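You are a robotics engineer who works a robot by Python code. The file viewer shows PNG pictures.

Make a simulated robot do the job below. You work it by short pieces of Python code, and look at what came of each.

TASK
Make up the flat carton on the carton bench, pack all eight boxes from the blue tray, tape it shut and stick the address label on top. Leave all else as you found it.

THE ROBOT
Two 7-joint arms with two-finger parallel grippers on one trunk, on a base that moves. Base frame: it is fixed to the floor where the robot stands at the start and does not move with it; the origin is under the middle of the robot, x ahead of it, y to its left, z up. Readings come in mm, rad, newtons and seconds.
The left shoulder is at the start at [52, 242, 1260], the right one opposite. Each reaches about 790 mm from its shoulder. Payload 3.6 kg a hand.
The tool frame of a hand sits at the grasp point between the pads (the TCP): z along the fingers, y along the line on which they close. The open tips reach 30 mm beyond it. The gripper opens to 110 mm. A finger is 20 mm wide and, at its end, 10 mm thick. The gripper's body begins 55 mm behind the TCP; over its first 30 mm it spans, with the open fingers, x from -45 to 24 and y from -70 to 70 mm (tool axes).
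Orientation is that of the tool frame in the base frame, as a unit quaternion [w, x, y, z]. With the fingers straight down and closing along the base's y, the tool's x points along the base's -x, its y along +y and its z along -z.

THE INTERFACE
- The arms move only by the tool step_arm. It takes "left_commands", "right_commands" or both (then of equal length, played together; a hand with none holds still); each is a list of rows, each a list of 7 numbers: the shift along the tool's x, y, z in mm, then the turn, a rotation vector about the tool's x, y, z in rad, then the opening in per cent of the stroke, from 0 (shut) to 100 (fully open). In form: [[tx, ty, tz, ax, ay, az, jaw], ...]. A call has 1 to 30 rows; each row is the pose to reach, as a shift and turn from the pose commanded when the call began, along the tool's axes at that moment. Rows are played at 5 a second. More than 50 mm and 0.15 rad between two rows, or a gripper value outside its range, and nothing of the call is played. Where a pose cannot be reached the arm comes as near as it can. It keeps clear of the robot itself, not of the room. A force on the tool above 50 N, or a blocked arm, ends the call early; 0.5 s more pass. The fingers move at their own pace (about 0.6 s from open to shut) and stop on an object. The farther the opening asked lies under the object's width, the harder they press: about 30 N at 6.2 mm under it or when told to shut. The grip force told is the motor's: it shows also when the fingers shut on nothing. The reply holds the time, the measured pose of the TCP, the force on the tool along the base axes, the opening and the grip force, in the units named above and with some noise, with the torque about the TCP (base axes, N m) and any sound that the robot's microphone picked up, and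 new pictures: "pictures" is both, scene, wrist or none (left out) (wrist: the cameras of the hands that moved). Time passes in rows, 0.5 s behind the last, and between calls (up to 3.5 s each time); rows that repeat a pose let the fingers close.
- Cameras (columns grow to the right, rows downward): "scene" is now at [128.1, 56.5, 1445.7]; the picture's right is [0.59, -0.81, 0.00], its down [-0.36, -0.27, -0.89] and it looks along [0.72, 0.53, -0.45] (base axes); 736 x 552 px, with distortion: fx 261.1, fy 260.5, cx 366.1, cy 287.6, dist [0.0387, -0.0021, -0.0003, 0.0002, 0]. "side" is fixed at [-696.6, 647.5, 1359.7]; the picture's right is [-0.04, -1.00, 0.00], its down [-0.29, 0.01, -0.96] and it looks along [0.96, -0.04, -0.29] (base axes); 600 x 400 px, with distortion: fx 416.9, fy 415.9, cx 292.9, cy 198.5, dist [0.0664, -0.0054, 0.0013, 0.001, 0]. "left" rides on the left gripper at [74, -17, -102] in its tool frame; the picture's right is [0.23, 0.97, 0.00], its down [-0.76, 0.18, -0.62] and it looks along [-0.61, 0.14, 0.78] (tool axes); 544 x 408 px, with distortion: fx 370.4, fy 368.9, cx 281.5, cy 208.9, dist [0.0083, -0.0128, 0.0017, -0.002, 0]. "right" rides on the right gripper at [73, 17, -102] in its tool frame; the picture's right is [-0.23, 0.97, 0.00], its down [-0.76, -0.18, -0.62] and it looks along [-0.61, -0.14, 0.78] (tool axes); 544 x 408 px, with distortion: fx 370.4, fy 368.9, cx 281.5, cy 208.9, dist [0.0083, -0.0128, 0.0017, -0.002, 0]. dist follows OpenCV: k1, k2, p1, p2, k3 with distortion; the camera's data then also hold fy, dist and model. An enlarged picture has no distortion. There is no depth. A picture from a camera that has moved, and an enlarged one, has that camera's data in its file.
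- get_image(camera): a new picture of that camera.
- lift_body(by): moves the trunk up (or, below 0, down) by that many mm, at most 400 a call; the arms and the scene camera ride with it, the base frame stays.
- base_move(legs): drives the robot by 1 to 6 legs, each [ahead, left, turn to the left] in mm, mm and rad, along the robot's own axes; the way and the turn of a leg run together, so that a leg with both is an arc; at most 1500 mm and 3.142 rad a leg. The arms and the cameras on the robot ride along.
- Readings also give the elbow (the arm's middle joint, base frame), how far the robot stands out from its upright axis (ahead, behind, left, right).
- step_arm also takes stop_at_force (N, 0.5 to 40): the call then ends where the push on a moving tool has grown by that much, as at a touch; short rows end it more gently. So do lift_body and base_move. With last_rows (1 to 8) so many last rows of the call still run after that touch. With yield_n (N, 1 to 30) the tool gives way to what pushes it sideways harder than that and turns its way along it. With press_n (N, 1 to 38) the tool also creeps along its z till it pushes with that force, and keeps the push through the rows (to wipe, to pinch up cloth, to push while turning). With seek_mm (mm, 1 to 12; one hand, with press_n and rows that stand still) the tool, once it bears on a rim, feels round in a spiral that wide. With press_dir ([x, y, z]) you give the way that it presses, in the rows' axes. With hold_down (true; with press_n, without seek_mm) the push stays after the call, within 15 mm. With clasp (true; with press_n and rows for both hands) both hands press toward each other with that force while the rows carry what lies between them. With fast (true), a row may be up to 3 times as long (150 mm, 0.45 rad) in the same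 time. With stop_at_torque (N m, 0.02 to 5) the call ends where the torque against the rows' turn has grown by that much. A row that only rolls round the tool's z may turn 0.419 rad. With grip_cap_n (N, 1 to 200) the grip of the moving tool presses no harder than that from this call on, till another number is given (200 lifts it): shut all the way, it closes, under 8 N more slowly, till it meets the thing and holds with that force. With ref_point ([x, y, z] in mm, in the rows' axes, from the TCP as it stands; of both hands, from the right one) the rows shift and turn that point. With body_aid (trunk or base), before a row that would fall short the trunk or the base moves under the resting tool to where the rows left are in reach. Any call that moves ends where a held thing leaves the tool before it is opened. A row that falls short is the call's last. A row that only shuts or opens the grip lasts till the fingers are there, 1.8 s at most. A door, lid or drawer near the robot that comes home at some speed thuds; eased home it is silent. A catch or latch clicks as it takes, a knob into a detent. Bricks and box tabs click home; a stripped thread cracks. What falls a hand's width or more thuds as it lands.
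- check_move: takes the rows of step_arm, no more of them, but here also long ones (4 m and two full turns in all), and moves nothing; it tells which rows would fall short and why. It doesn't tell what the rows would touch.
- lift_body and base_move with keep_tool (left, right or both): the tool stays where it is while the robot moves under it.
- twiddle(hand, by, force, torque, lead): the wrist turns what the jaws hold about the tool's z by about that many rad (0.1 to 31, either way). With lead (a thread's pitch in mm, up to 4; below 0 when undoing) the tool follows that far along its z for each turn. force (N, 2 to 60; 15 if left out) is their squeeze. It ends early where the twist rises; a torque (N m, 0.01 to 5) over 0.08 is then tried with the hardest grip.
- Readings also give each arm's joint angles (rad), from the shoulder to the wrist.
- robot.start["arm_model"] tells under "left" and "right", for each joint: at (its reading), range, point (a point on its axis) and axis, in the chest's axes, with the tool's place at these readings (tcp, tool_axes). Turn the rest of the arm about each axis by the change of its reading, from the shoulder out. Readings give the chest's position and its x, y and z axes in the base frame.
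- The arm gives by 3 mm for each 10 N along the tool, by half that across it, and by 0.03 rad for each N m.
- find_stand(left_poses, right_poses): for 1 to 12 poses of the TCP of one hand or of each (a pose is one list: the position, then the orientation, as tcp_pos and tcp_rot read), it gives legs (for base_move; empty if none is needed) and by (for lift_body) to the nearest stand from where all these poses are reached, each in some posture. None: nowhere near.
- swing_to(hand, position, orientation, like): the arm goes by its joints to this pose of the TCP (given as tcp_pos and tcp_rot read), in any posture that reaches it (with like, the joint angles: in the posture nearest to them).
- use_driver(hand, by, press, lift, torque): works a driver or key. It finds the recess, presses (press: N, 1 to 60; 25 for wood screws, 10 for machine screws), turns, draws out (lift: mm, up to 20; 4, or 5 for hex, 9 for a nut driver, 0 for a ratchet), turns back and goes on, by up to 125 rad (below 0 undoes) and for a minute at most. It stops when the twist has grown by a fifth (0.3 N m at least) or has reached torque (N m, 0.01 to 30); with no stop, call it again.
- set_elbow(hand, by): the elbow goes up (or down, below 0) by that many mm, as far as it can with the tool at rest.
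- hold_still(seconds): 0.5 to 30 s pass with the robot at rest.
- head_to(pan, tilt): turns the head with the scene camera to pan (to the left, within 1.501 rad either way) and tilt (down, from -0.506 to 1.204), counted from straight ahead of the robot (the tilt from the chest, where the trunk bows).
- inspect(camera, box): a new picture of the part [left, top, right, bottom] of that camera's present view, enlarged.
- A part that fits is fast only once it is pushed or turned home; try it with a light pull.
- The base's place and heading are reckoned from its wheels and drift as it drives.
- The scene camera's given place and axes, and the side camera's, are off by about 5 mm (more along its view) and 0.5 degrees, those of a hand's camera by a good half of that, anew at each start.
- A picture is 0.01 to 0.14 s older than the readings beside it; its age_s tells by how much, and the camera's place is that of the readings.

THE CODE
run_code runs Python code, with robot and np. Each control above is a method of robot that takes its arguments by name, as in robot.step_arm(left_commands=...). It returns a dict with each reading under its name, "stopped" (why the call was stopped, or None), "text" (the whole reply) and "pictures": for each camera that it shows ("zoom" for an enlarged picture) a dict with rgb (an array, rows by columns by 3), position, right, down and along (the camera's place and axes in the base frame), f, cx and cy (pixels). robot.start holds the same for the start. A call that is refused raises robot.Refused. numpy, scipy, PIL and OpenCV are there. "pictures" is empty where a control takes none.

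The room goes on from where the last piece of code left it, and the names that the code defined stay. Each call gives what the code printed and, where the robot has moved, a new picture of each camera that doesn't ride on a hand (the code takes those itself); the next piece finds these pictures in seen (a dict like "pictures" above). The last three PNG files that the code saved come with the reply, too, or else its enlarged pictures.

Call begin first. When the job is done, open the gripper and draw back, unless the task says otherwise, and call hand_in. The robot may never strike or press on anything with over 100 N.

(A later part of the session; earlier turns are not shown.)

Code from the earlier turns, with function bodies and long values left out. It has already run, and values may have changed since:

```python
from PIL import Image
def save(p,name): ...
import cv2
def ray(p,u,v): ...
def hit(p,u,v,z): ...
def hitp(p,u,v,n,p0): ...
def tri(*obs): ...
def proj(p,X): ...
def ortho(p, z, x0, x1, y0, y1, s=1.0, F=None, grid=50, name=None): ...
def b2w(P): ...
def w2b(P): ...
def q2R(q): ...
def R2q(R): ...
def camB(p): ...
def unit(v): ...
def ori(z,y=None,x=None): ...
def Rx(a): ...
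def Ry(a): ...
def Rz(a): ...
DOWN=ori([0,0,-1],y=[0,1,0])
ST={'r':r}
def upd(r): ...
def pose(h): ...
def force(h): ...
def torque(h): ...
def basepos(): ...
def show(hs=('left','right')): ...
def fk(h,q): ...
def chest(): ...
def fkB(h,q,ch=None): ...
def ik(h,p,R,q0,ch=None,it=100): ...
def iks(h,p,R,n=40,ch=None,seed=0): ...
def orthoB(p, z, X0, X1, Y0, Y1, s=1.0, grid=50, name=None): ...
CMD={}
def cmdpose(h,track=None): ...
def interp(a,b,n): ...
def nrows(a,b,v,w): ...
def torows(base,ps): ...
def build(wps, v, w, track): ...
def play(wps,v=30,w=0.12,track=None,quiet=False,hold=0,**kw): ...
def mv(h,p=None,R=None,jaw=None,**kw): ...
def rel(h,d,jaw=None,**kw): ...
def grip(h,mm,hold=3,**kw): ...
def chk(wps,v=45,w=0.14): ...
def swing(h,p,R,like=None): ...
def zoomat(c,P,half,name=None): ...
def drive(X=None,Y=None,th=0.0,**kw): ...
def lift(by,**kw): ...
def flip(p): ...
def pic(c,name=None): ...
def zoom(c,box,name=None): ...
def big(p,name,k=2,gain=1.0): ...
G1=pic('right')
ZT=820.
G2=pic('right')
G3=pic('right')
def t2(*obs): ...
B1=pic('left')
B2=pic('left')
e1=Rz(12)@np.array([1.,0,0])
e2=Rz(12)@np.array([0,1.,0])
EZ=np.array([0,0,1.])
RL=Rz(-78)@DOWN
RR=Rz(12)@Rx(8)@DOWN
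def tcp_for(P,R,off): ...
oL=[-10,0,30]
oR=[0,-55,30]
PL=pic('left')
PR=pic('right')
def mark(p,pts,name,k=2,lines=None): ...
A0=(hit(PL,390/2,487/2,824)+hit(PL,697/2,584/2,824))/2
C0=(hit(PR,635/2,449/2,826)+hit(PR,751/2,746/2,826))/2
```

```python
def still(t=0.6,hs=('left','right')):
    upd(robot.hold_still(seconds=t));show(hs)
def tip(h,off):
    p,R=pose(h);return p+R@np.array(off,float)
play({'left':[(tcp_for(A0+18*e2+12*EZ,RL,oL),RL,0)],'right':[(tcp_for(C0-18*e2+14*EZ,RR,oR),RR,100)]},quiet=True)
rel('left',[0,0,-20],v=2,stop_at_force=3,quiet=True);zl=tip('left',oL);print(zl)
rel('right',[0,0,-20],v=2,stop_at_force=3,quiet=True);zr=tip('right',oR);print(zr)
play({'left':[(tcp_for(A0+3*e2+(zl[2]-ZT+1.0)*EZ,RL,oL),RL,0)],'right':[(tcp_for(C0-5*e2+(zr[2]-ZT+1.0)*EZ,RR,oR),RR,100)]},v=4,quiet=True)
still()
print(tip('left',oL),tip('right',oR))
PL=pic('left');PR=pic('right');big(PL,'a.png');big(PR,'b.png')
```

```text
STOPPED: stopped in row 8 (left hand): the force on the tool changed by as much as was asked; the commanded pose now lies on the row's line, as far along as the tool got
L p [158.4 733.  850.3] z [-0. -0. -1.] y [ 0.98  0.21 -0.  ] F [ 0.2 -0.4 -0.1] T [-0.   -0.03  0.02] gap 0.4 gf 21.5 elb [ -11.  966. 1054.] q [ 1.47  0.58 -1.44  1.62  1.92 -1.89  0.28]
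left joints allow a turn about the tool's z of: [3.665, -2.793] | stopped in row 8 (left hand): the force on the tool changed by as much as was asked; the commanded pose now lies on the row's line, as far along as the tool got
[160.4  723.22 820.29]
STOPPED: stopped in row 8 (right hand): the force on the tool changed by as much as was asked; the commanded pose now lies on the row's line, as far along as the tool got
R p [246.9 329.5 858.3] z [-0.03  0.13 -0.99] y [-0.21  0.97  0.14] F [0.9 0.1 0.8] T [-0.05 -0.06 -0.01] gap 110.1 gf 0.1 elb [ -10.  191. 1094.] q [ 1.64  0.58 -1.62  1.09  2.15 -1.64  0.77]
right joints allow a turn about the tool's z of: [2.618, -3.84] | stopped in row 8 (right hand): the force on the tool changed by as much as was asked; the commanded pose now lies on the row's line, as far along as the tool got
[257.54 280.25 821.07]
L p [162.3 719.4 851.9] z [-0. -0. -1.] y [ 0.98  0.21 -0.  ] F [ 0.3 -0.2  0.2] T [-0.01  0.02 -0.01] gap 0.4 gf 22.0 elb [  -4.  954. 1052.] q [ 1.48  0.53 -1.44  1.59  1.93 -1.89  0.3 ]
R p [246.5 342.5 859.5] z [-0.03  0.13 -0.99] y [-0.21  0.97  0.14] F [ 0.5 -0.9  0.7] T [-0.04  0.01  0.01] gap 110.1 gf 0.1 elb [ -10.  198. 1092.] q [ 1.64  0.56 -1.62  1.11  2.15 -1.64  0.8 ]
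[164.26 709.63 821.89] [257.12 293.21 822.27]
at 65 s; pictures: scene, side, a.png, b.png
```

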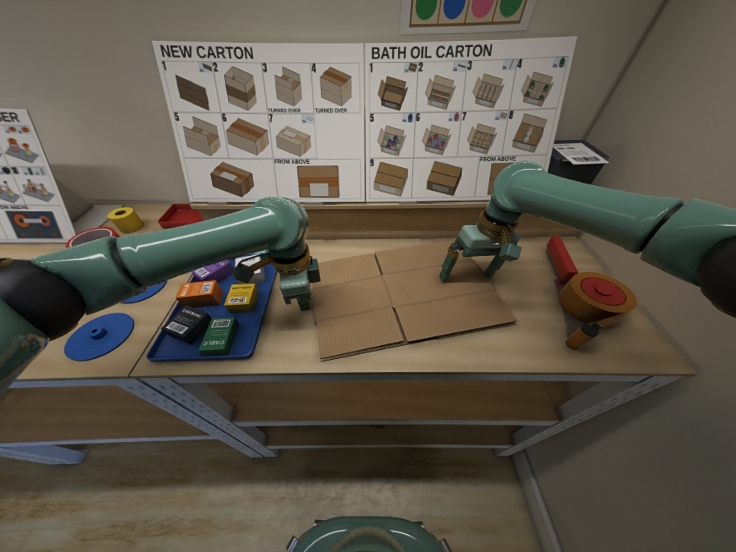

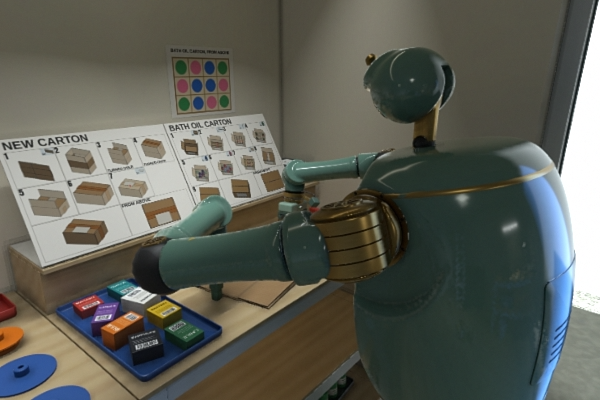

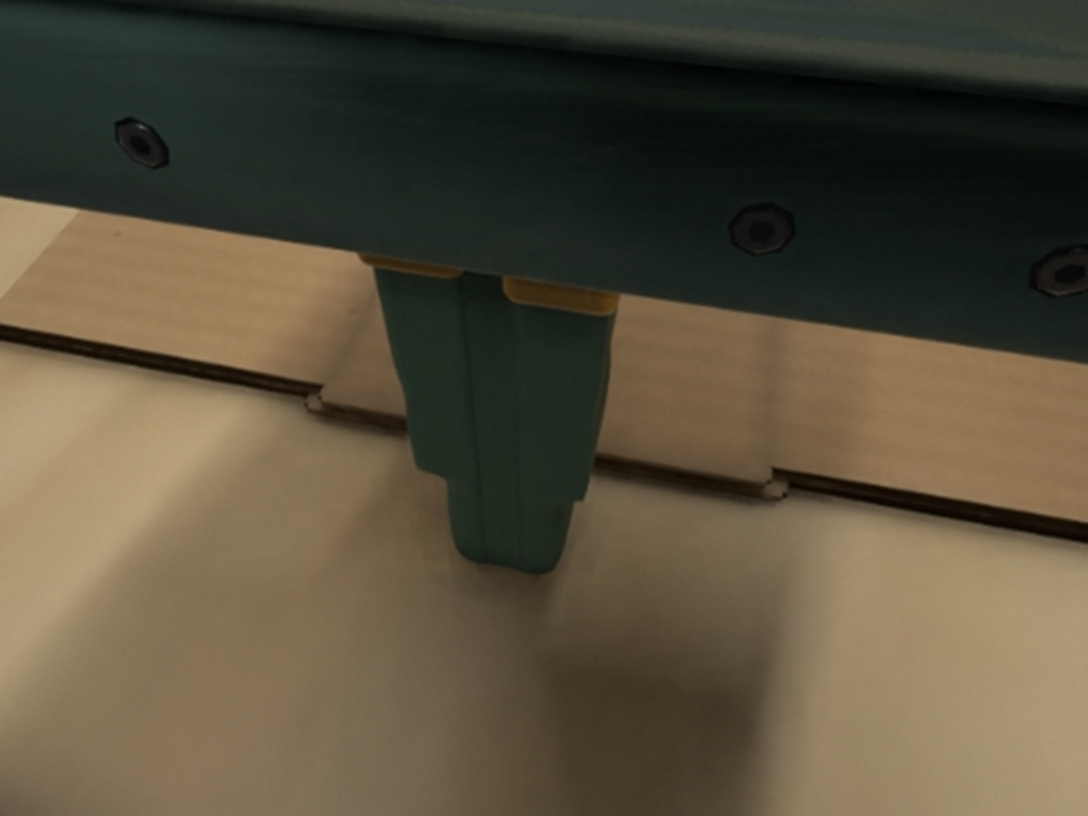

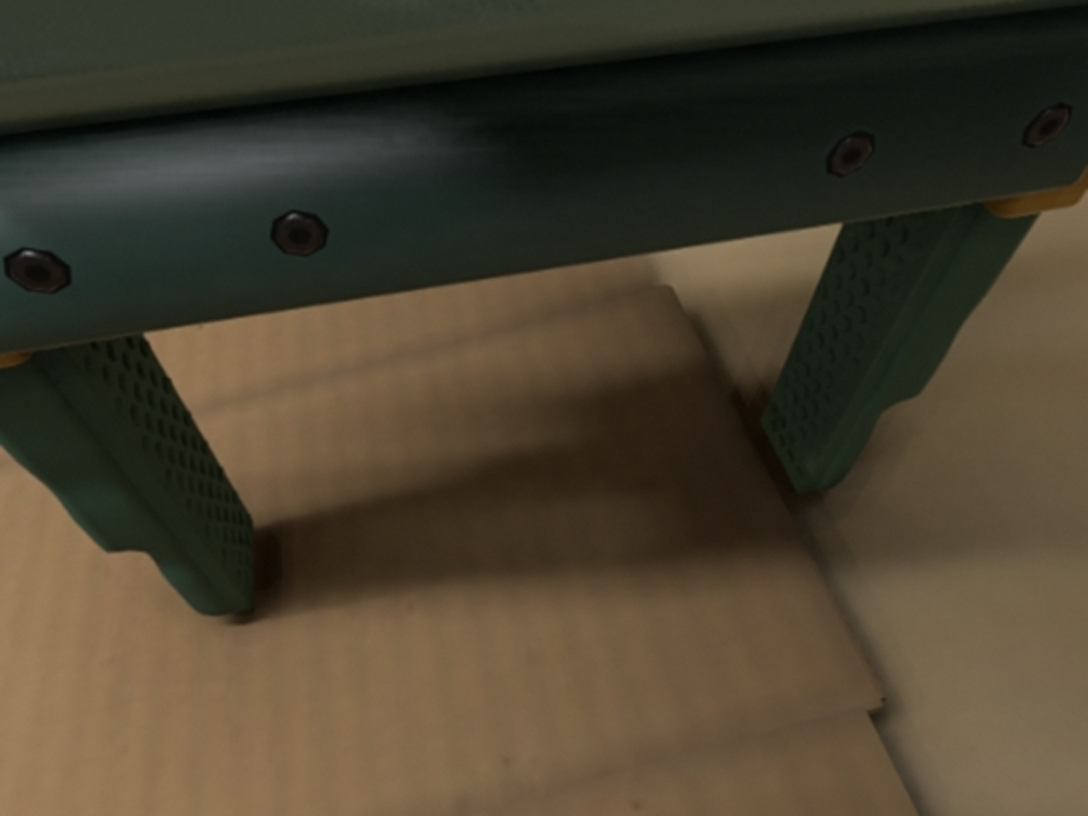

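```python
def F(h): return force(h)
for i in range(14):
    rel('right',1.5*e2,track=True,quiet=True,hold=2)
    print(i,tip('right',oR).round(1),F('right').round(1),F('left').round(1))
    if -F('right')@e2>7: break
PR=pic('right');big(PR,'b.png')
zoom('scene',[290,220,530,400],'a.png');
```

```text
0 [255.3 293.8 823.8] [ 0.2  0.5 -0.4] [-0.6 -0.   0.9]
1 [255.1 296.1 823.9] [-0.2  1.1 -0.2] [-0.7  0.3 -1.4]
2 [255.3 297.5 824. ] [0.2 0.5 0.3] [-0.4  0.3 -0.3]
3 [256.4 298.8 823.1] [-0.  -0.8 -0.5] [-0.1 -0.1 -0.2]
4 [255.1 300.  823.5] [0.  0.4 0.3] [1.  1.3 0. ]
5 [254.1 300.5 821.8] [ 0.3 -0.2 -1.1] [-0.1  0.6 -1. ]
6 [254.  302.5 822.6] [-0.7 -0.5  0.3] [ 0.5  0.1 -0.8]
7 [253.9 305.1 824.2] [ 0.3 -0.7  0.2] [ 0.4  0.2 -0.1]
8 [253.6 305.9 824.5] [-0.6 -0.3  0.1] [-0.2 -0.6  0.3]
9 [254.  309.5 823.4] [ 1.   0.4 -0.3] [-0.3  0.6 -0.4]
10 [253.3 309.7 824.4] [ 0.3 -0.6  0. ] [ 0.2  0.9 -0.2]
11 [252.6 309.7 822.1] [ 0.9 -2.7 -0.3] [-0.3  2.3  1.1]
12 [251.6 311.1 824.4] [ 1.6 -4.5 -0.5] [-1.6  4.5  0.9]
13 [251.5 311.4 824.6] [ 1.8 -6.4  0.3] [-1.4  4.9  0.4]
at 74 s; pictures: scene, side, b.png, a.png
```

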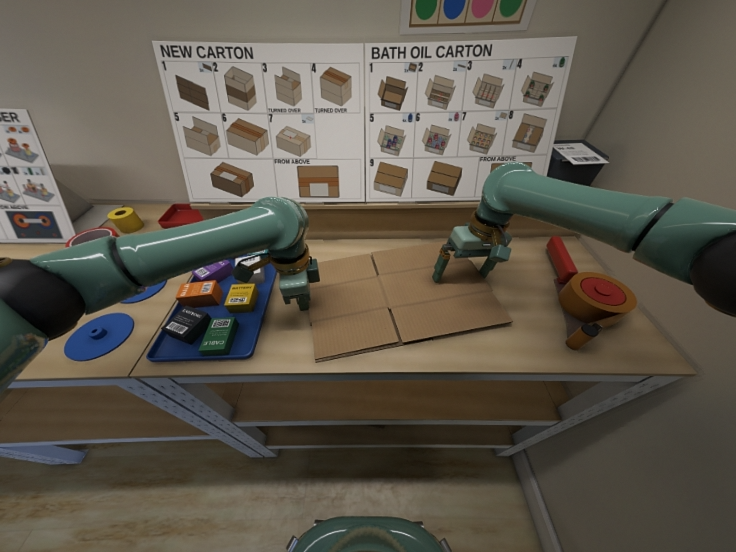

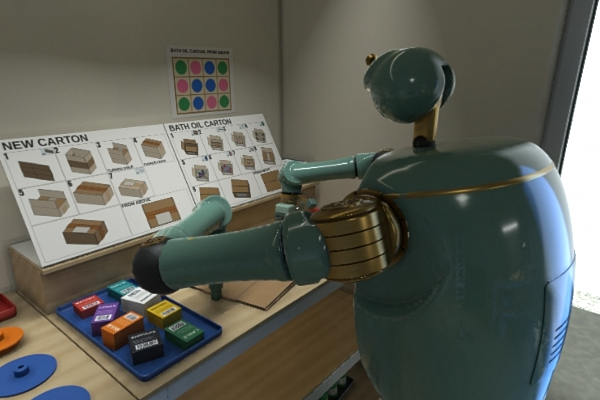

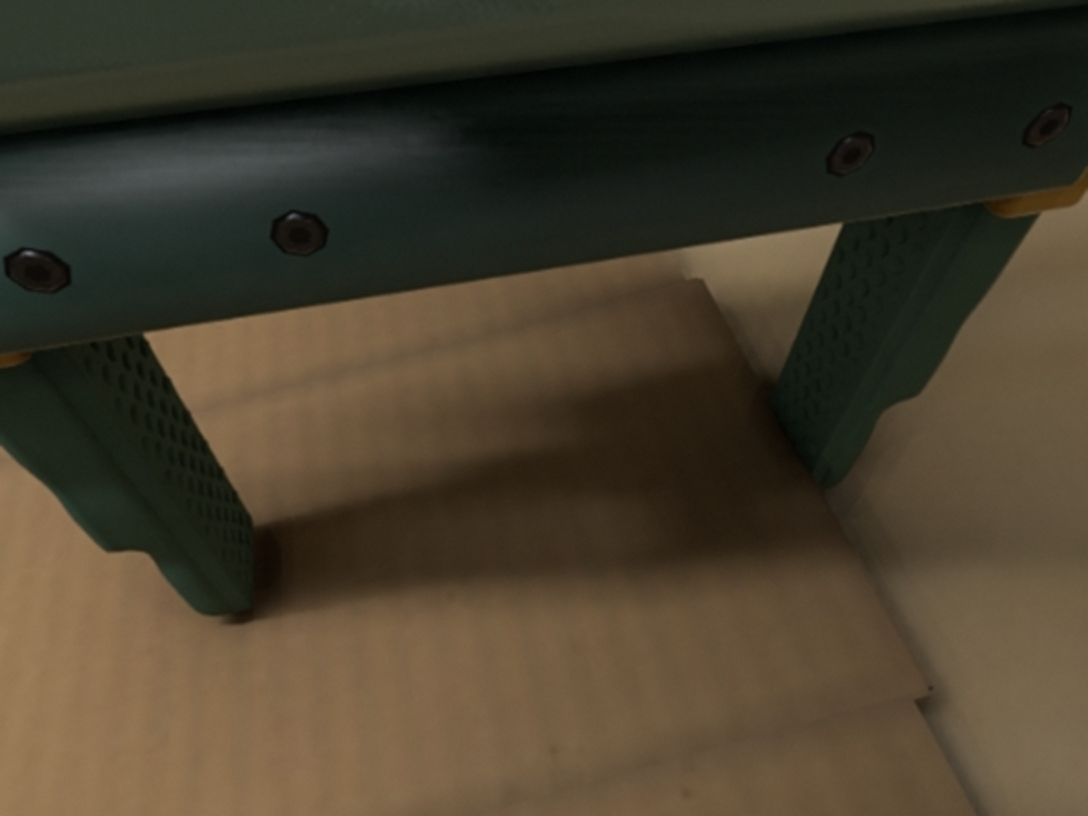

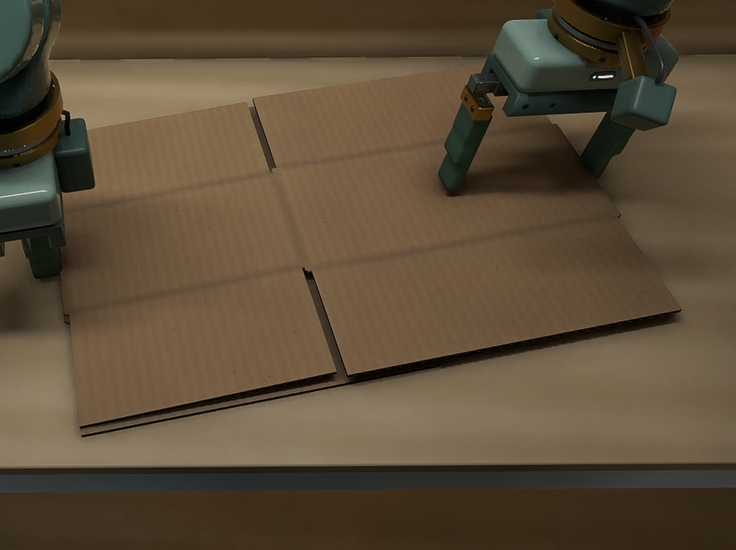

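```python
pR0=CMD['right'][0].copy()
for h_,dy in [(8,1.2),(16,1.8),(28,2.6),(40,3.8)]:
    mv('right',pR0+dy*e2+h_*EZ,track=True,quiet=True,hold=2,v=4)
    print(h_,tip('right',oR).round(1),F('right').round(1),F('left').round(1))
for dy in (5.3,6.8,8.3):
    if -F('right')@e2>14: break
    mv('right',pR0+dy*e2+40*EZ,track=True,quiet=True,hold=2,v=4)
    print(dy,tip('right',oR).round(1),F('right').round(1),F('left').round(1))
PR=pic('right');big(PR,'b.png')
zoom('scene',[290,220,530,400],'a.png');
```

```text
8 [251.7 310.9 831.4] [ 1.8 -7.3 -0.3] [-2.2  7.7  1.1]
16 [253.6 312.4 839.3] [ 1.7 -7.4 -0.6] [-1.2  7.3  0.4]
28 [253.5 312.9 852. ] [ 1.3 -7.8 -0.2] [-1.1  8.5  0.8]
40 [252.5 314.8 864.2] [ 2.  -7.4 -0.2] [-0.6  8.9  0.6]
5.3 [251.4 316.8 863.8] [ 0.7 -7.1  1.3] [-1.   7.  -0.3]
6.8 [252.6 316.4 864.3] [ 1.4 -9.6  0.8] [-1.8  8.7  0.9]
8.3 [252.  317.7 863.9] [  1.4 -10.7   1. ] [-2.3 10.   0.6]
at 81 s; pictures: scene, side, b.png, a.png
```

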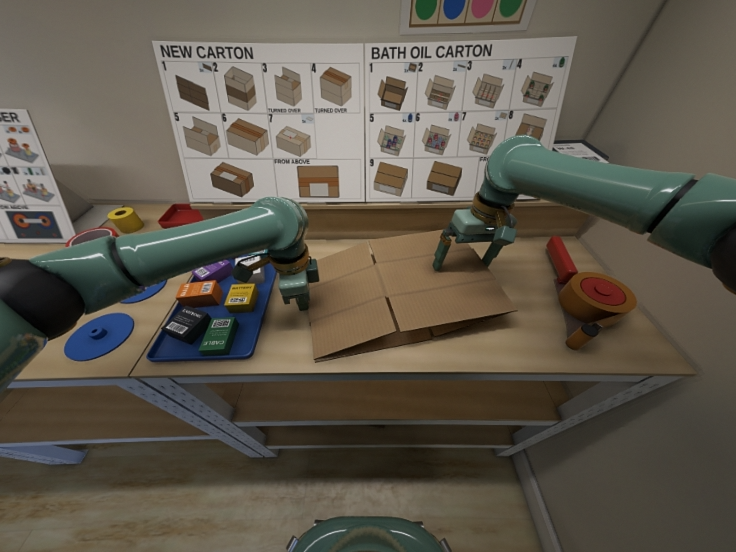

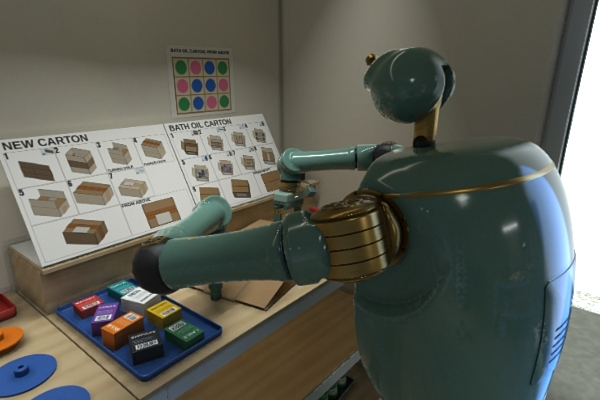

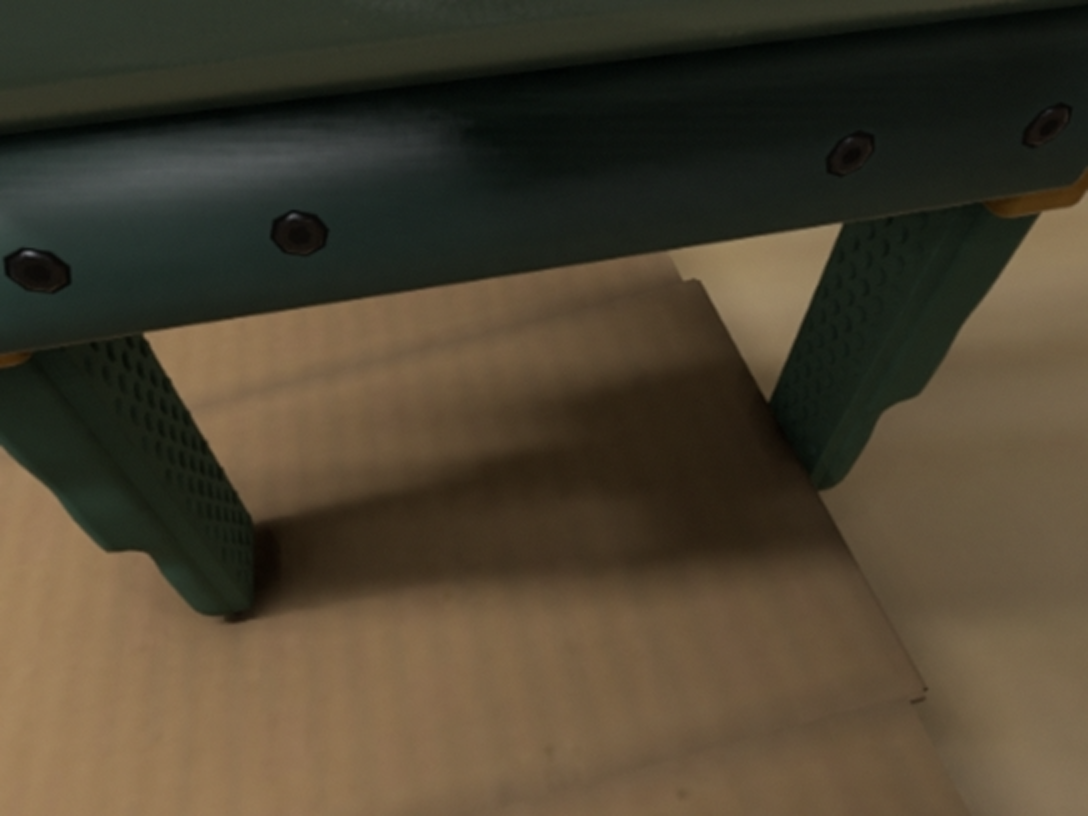

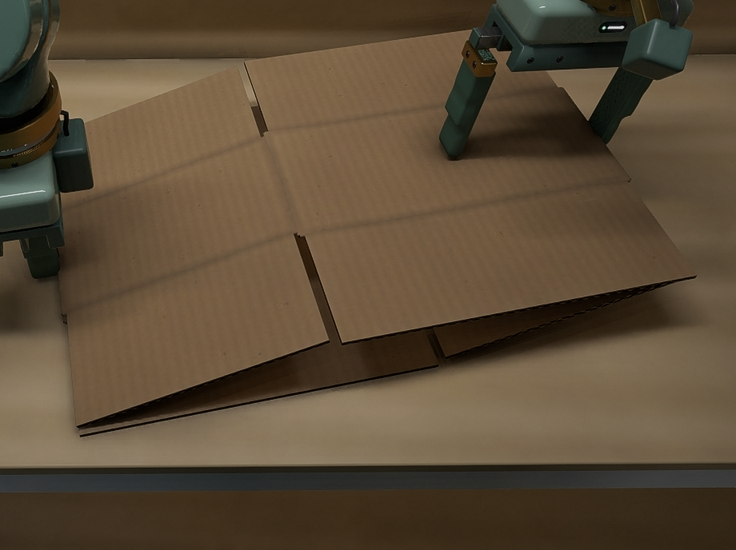

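```python
pR1=CMD['right'][0].copy();t0=np.radians(15.7)
def arcp(t):
    t=np.radians(t);return pR1+170*(np.cos(t0)-np.cos(t))*e2+(170*(np.sin(t)-np.sin(t0))+2)*EZ
for t in (20,25,30,36,42,48,54,60):
    mv('right',arcp(t),track=True,quiet=True,hold=2,v=6)
    print(t,tip('right',oR).round(1),F('right').round(1),F('left').round(1))
    if np.linalg.norm(F('right'))>20: break
PR=pic('right');big(PR,'b.png')
zoom('scene',[270,180,540,400],'a.png');
```

```text
20 [250.6 320.7 879.2] [ 1.2 -8.   1.6] [-2.   9.4  1. ]
25 [250.2 327.2 892.9] [ 2.  -8.8  2.2] [-1.6  8.7  0.7]
30 [248.  334.7 907.1] [ 2.3 -8.8  2.7] [-2.2  8.9 -0.1]
36 [245.  343.2 921.9] [ 2.2 -9.7  4. ] [-2.5  9.4  0. ]
42 [241.7 356.1 934.4] [ 0.9 -5.1  2.7] [-0.9  5.8 -0.9]
48 [240.4 368.2 946.3] [ 1.6 -3.6  1.4] [-2.   4.  -1.7]
54 [237.5 383.5 956.9] [ 0.4 -3.1  0.6] [-0.7  2.7 -1.4]
60 [234.2 397.7 965.5] [ 0.5 -2.6  1.6] [-0.9  2.7 -0.4]
at 90 s; pictures: scene, side, b.png, a.png
```

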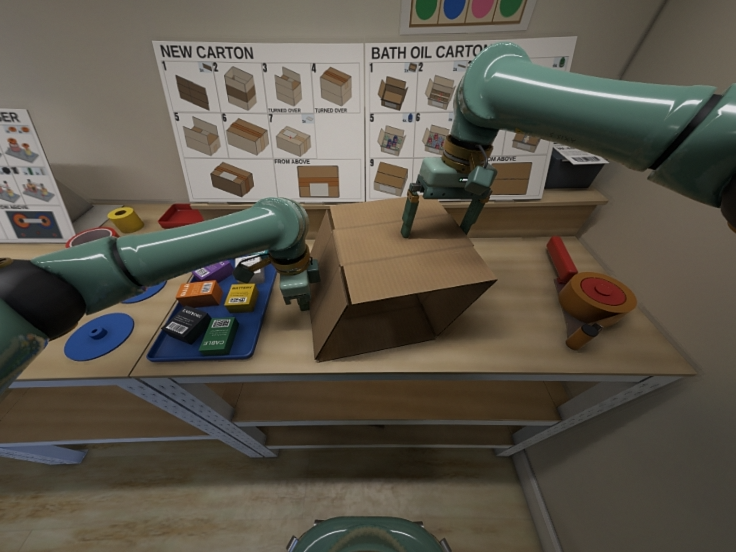

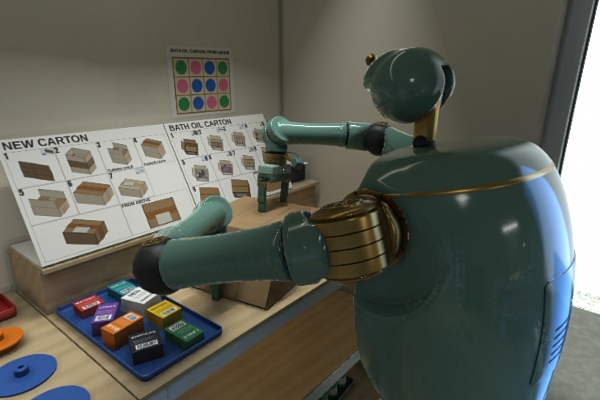

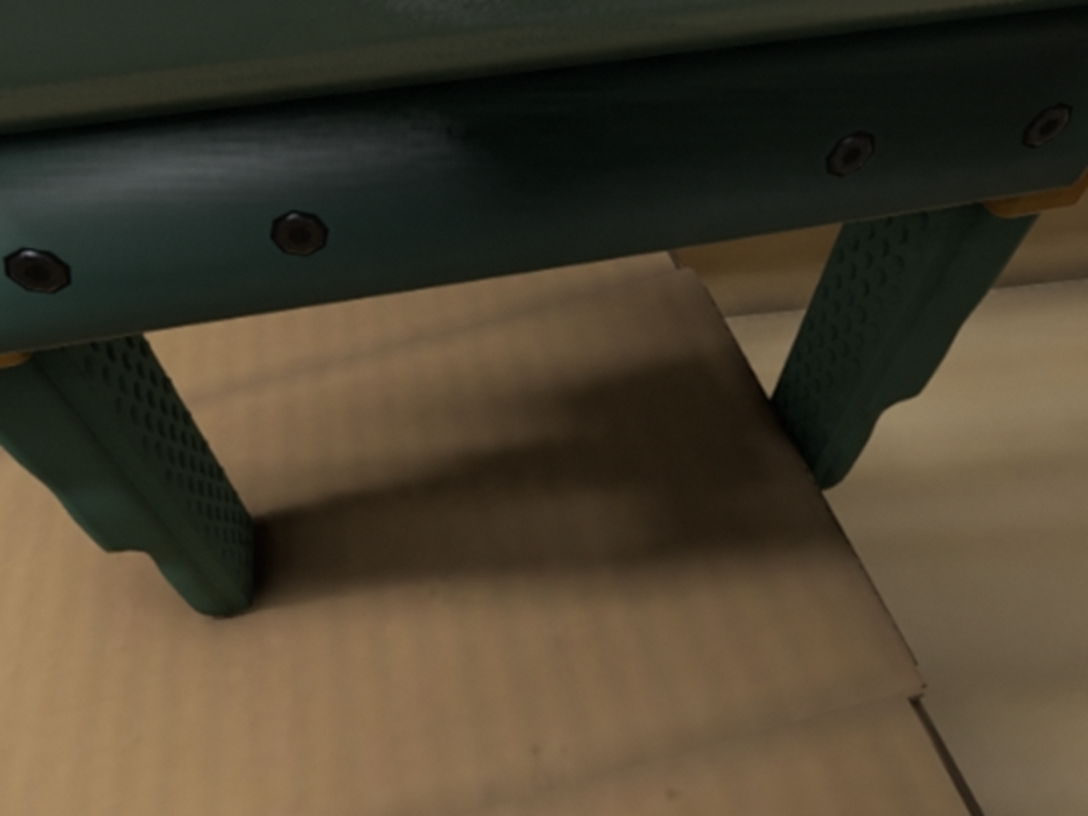

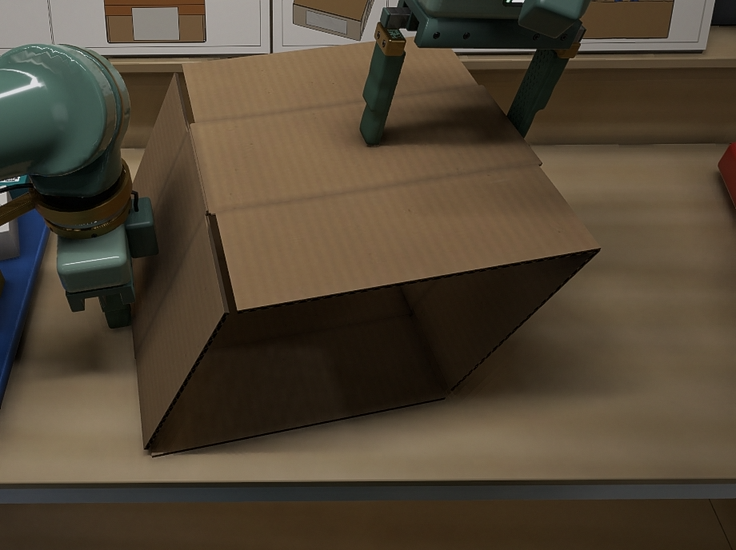

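```python
for t in (54,48,42,36):
    mv('right',arcp(t)+2*EZ,track=True,quiet=True,hold=3,v=5)
    print(t,tip('right',oR).round(1),F('right').round(1),F('left').round(1))
PR=pic('right');big(PR,'b.png')
Z=zoom('scene',[270,180,540,400],'a.png');
```

```text
54 [237.5 385.3 958.7] [-0.1 -1.8  0.5] [-0.7  2.1 -1. ]
48 [240.7 371.  946.6] [-0.2 -3.   1.6] [0.3 2.  0.7]
42 [242.4 357.3 936.3] [ 1.2 -2.6  2. ] [0.2 2.8 0.7]
36 [246.2 346.5 923. ] [ 0.6 -4.   2.4] [0.1 1.9 0.9]
at 96 s; pictures: scene, side, b.png, a.png
```

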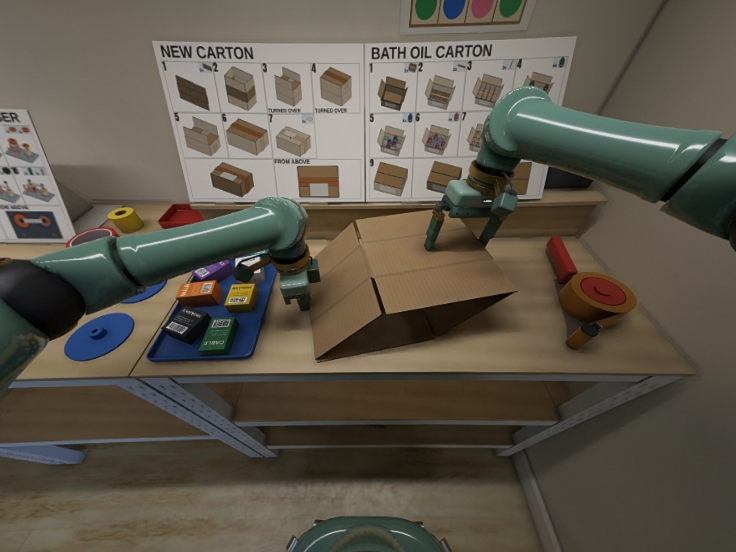

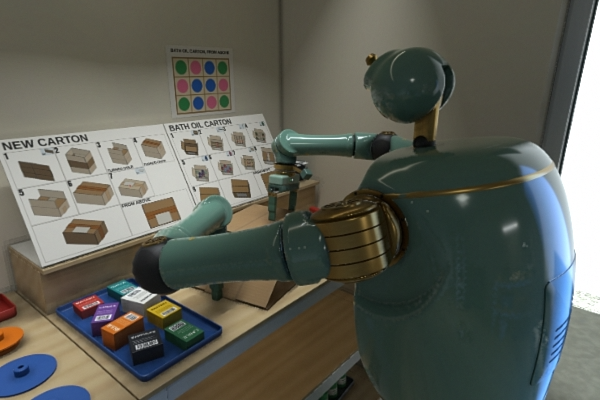

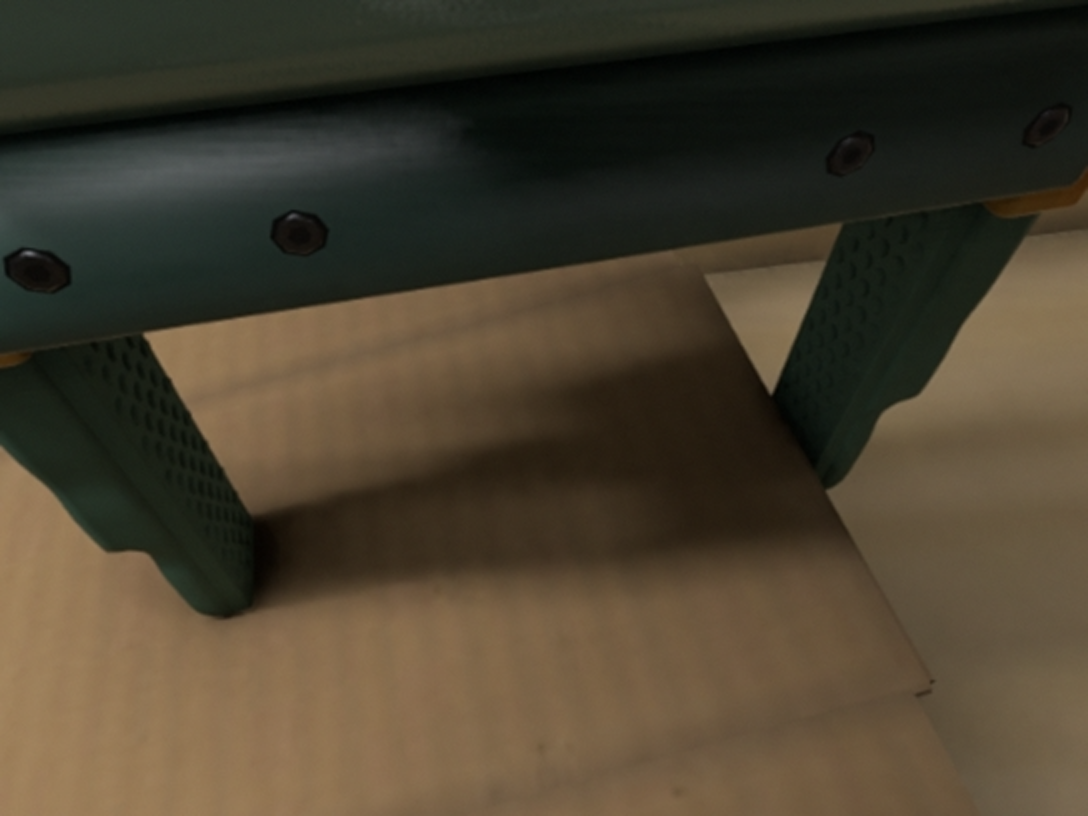

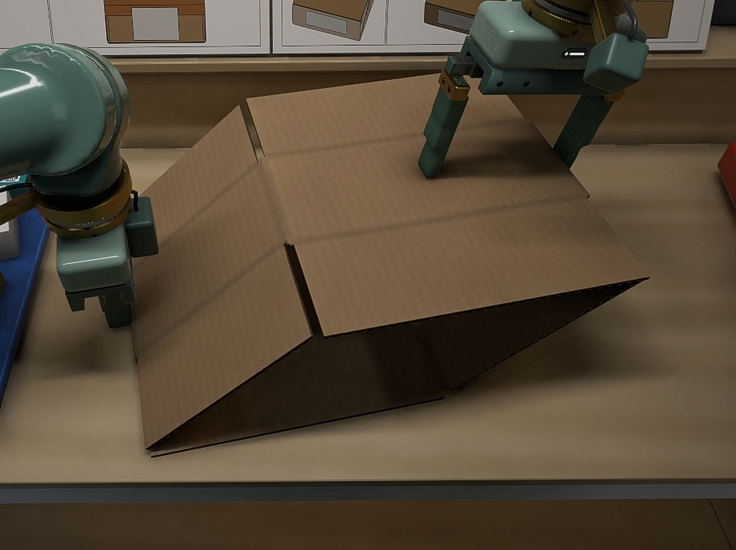

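```python
for t in (30,25,20,16):
    mv('right',arcp(t)+2*EZ-(36-t)*0.1*e2,track=True,quiet=True,hold=4,v=5)
    print(t,tip('right',oR).round(1),F('right').round(1),F('left').round(1))
    if F('left')@e2<0.6: break
PR=pic('right');big(PR,'b.png')
Z=zoom('scene',[270,180,540,400],'a.png');
```

```text
30 [246.  336.2 908. ] [ 0.7 -3.7  2.7] [-0.9  3.3  0.7]
25 [248.9 328.1 894.9] [ 1.6 -5.5  2.7] [-0.8  3.4  0.8]
20 [248.9 322.1 879.5] [ 1.  -3.2  1.7] [-1.2  4.5  1.1]
16 [250.7 319.2 869. ] [ 2.  -5.4  3. ] [-1.   4.7  1.5]
at 103 s; pictures: scene, side, b.png, a.png
```

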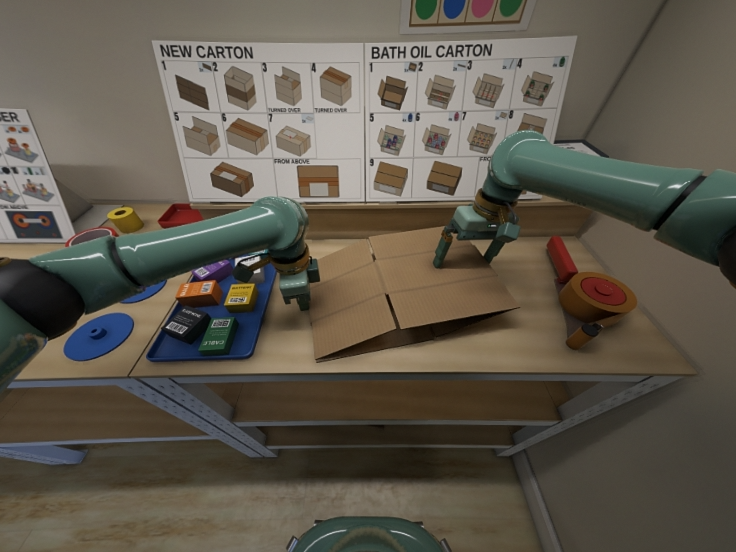

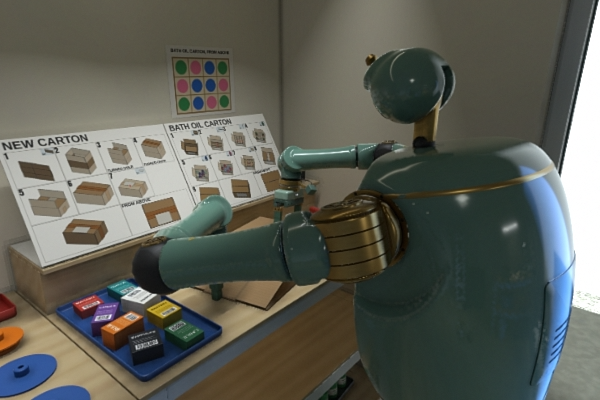

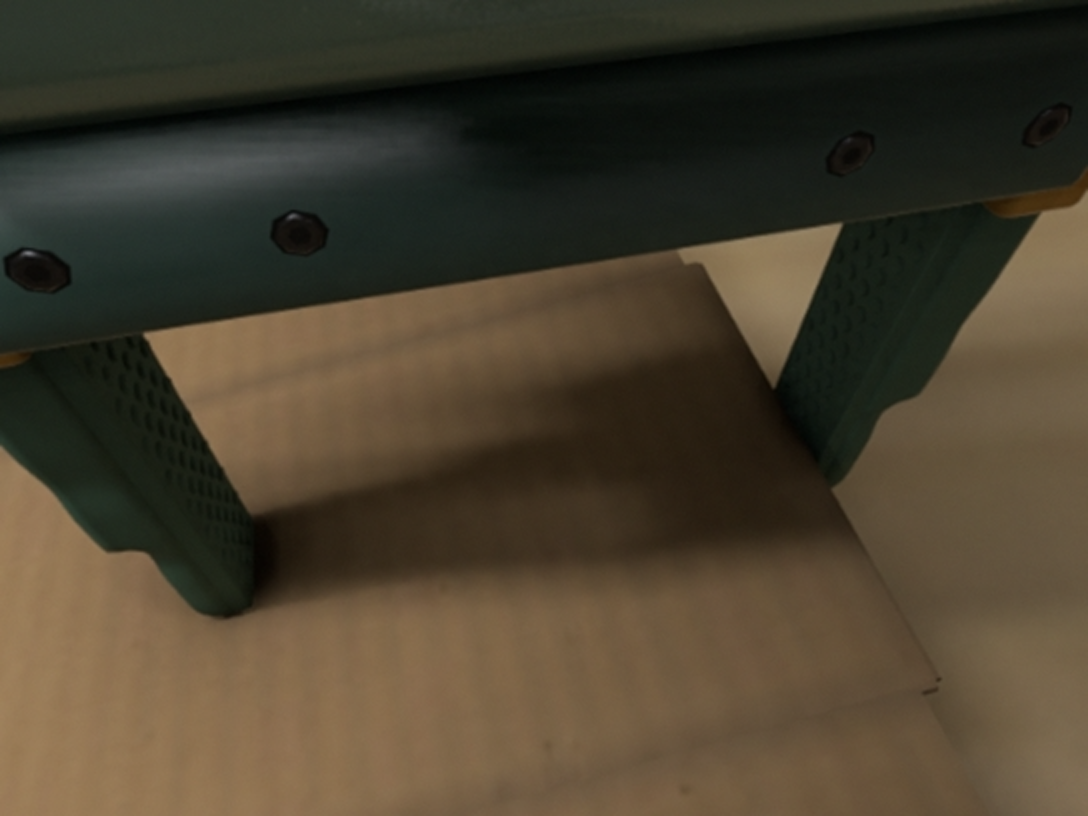

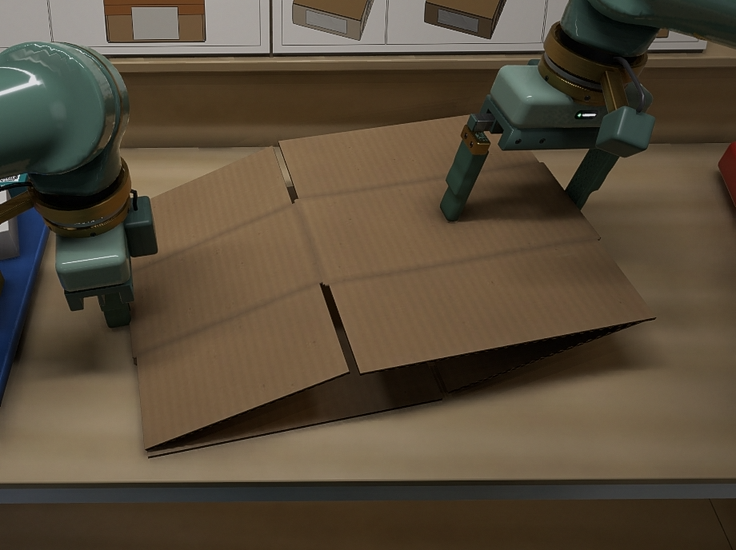

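```python
for t in (25,36,48,56,61):
    mv('right',arcp(t),track=True,quiet=True,hold=2,v=6)
    print(t,tip('right',oR).round(1),F('right').round(1),F('left').round(1))
# rigid move of both hands
Acur=tip('left',oL);Acur[2]=0
An=np.array([128,670,0.])
pl,Rl=CMD['left'];pr,Rr=CMD['right']
wl=[];wr=[]
for k in range(1,9):
    s=k/8;Q=Rz(-12*s);a=Acur+(An-Acur)*s
    wl.append((a+Q@(pl-Acur),Q@Rl));wr.append((a+Q@(pr-Acur)+Q@e2*3*s,Q@Rr))
play({'left':wl,'right':wr},v=7,track=True,hold=2)
Z=zoom('scene',[270,180,540,400],'a.png');
PR=pic('right');big(PR,'b.png')
```

```text
25 [248.5 329.4 892.2] [ 1.4 -6.6  2.8] [-2.   5.9  1.2]
36 [244.6 346.5 920.5] [ 1.3 -5.4  2.4] [-2.4  6.2  0.5]
48 [239.5 370.4 947.1] [ 0.4 -3.5  2.6] [-0.4  4.7 -0.4]
56 [236.3 388.2 961.4] [ 0.2 -2.6  1.2] [-0.2  2.7 -0.5]
61 [233.5 400.7 968.3] [ 0.8 -1.2 -1. ] [-0.4  1.9 -0.4]
L p [127.6 681.4 850.8] z [-0.    0.01 -1.  ] y [ 1.  0. -0.] F [-0.4  1.6 -0.2] T [ 0.06 -0.    0.01] gap 0.4 gf 21.5 elb [  -2.  939. 1049.] q [ 1.47  0.49 -1.47  1.7   1.92 -1.92  0.26]
R p [ 132.9  410.8 1005.8] z [ 0.    0.14 -0.99] y [0.   0.99 0.14] F [ 0.3 -1.6  0. ] T [-0.09 -0.03  0.  ] gap 110.1 gf 0.1 elb [ -36.  152. 1190.] q [ 2.02  0.73 -1.7   1.78  2.37 -1.74  1.57]
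left joints allow a turn about the tool's z of: [3.491, -3.316] | right joints allow a turn about the tool's z of: [1.92, -5.236]
at 114 s; pictures: scene, side, a.png, b.png
```

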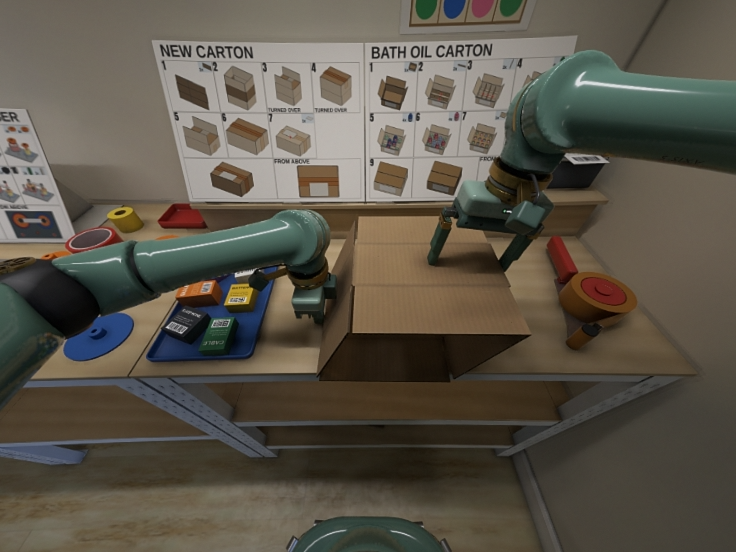

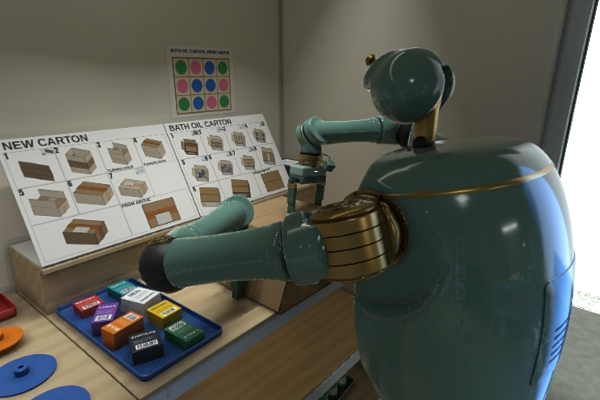

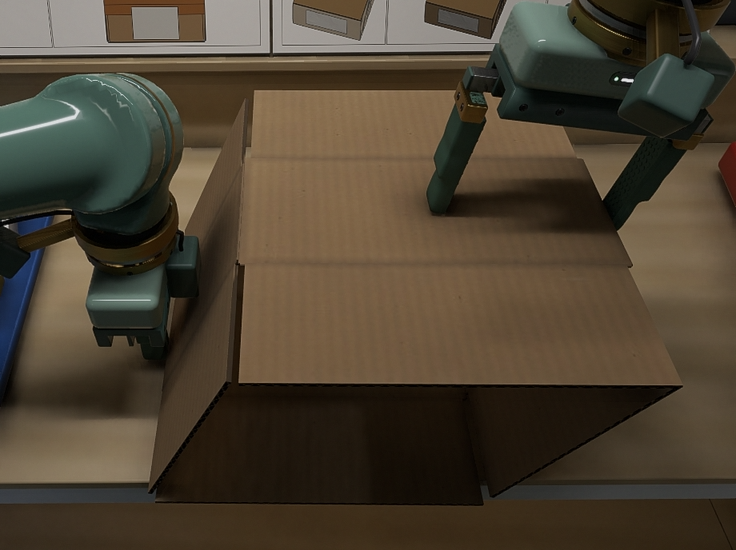

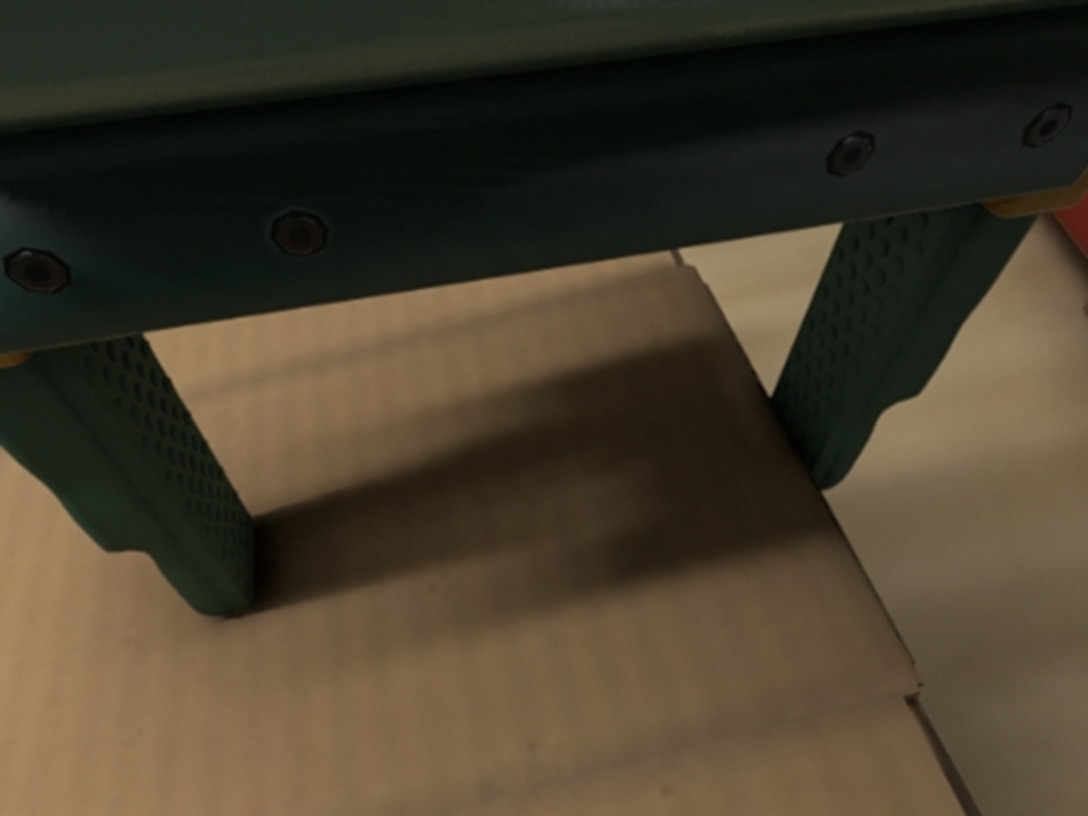

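```python
RL0=Rz(-90)@DOWN
RL1=Rx(-27)@RL0; print(RL1[:,2])
pc=tip('left',oL);print(pc)
wl=[]
for a in (7,14,21,27):
    R_=Rx(-a)@RL0;hh=20*np.sin(np.radians(a))
    wl.append((tcp_for([128,671-hh*0.45,821.3+hh],R_,oL),R_))
play({'left':wl},v=5,w=0.06,track=True,hold=1)
pR2=CMD['right'][0].copy();EY=np.array([0,1.,0]);EX=np.array([1.,0,0])
def arc2(t):
    t=np.radians(t);t0=np.radians(64);return pR2+168*(np.cos(t0)-np.cos(t))*EY+(168*(np.sin(t)-np.sin(t0))-2)*EZ
for t in (70,77,84,90):
    mv('right',arc2(t),track=True,quiet=True,hold=2,v=6)
    print(t,tip('right',oR).round(1),F('right').round(1),F('left').round(1))
    if np.linalg.norm(F('right'))>10: break
Z=zoom('scene',[230,160,500,400],'a.png');
PL=pic('left');big(PL,'b.png')
```

```text
[ 0.   -0.45 -0.89]
[127.59 671.65 820.72]
L p [127.6 690.  853.3] z [ 0.   -0.45 -0.89] y [ 1. -0.  0.] F [ 0.8  2.2 -0.8] T [ 0.06 -0.    0.  ] gap 0.4 gf 21.4 elb [ -52. 1006. 1007.] q [ 1.22  0.7  -1.18  1.78  1.87 -1.52 -0.17]
left joints allow a turn about the tool's z of: [2.967, -3.316]
70 [133.7 375.  974.1] [ 0.7 -3.   4.7] [0.7 2.6 1.1]
77 [131.6 394.1 978.2] [-0.4 -2.7  2.9] [0.4 3.1 0.6]
84 [132.9 415.8 982.2] [ 0.  -1.6  0.2] [-0.2  2.4  0.2]
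90 [133.3 433.4 981.8] [ 0.1 -1.4 -0.3] [ 0.9  1.4 -0.2]
at 121 s; pictures: scene, side, a.png, b.png
```

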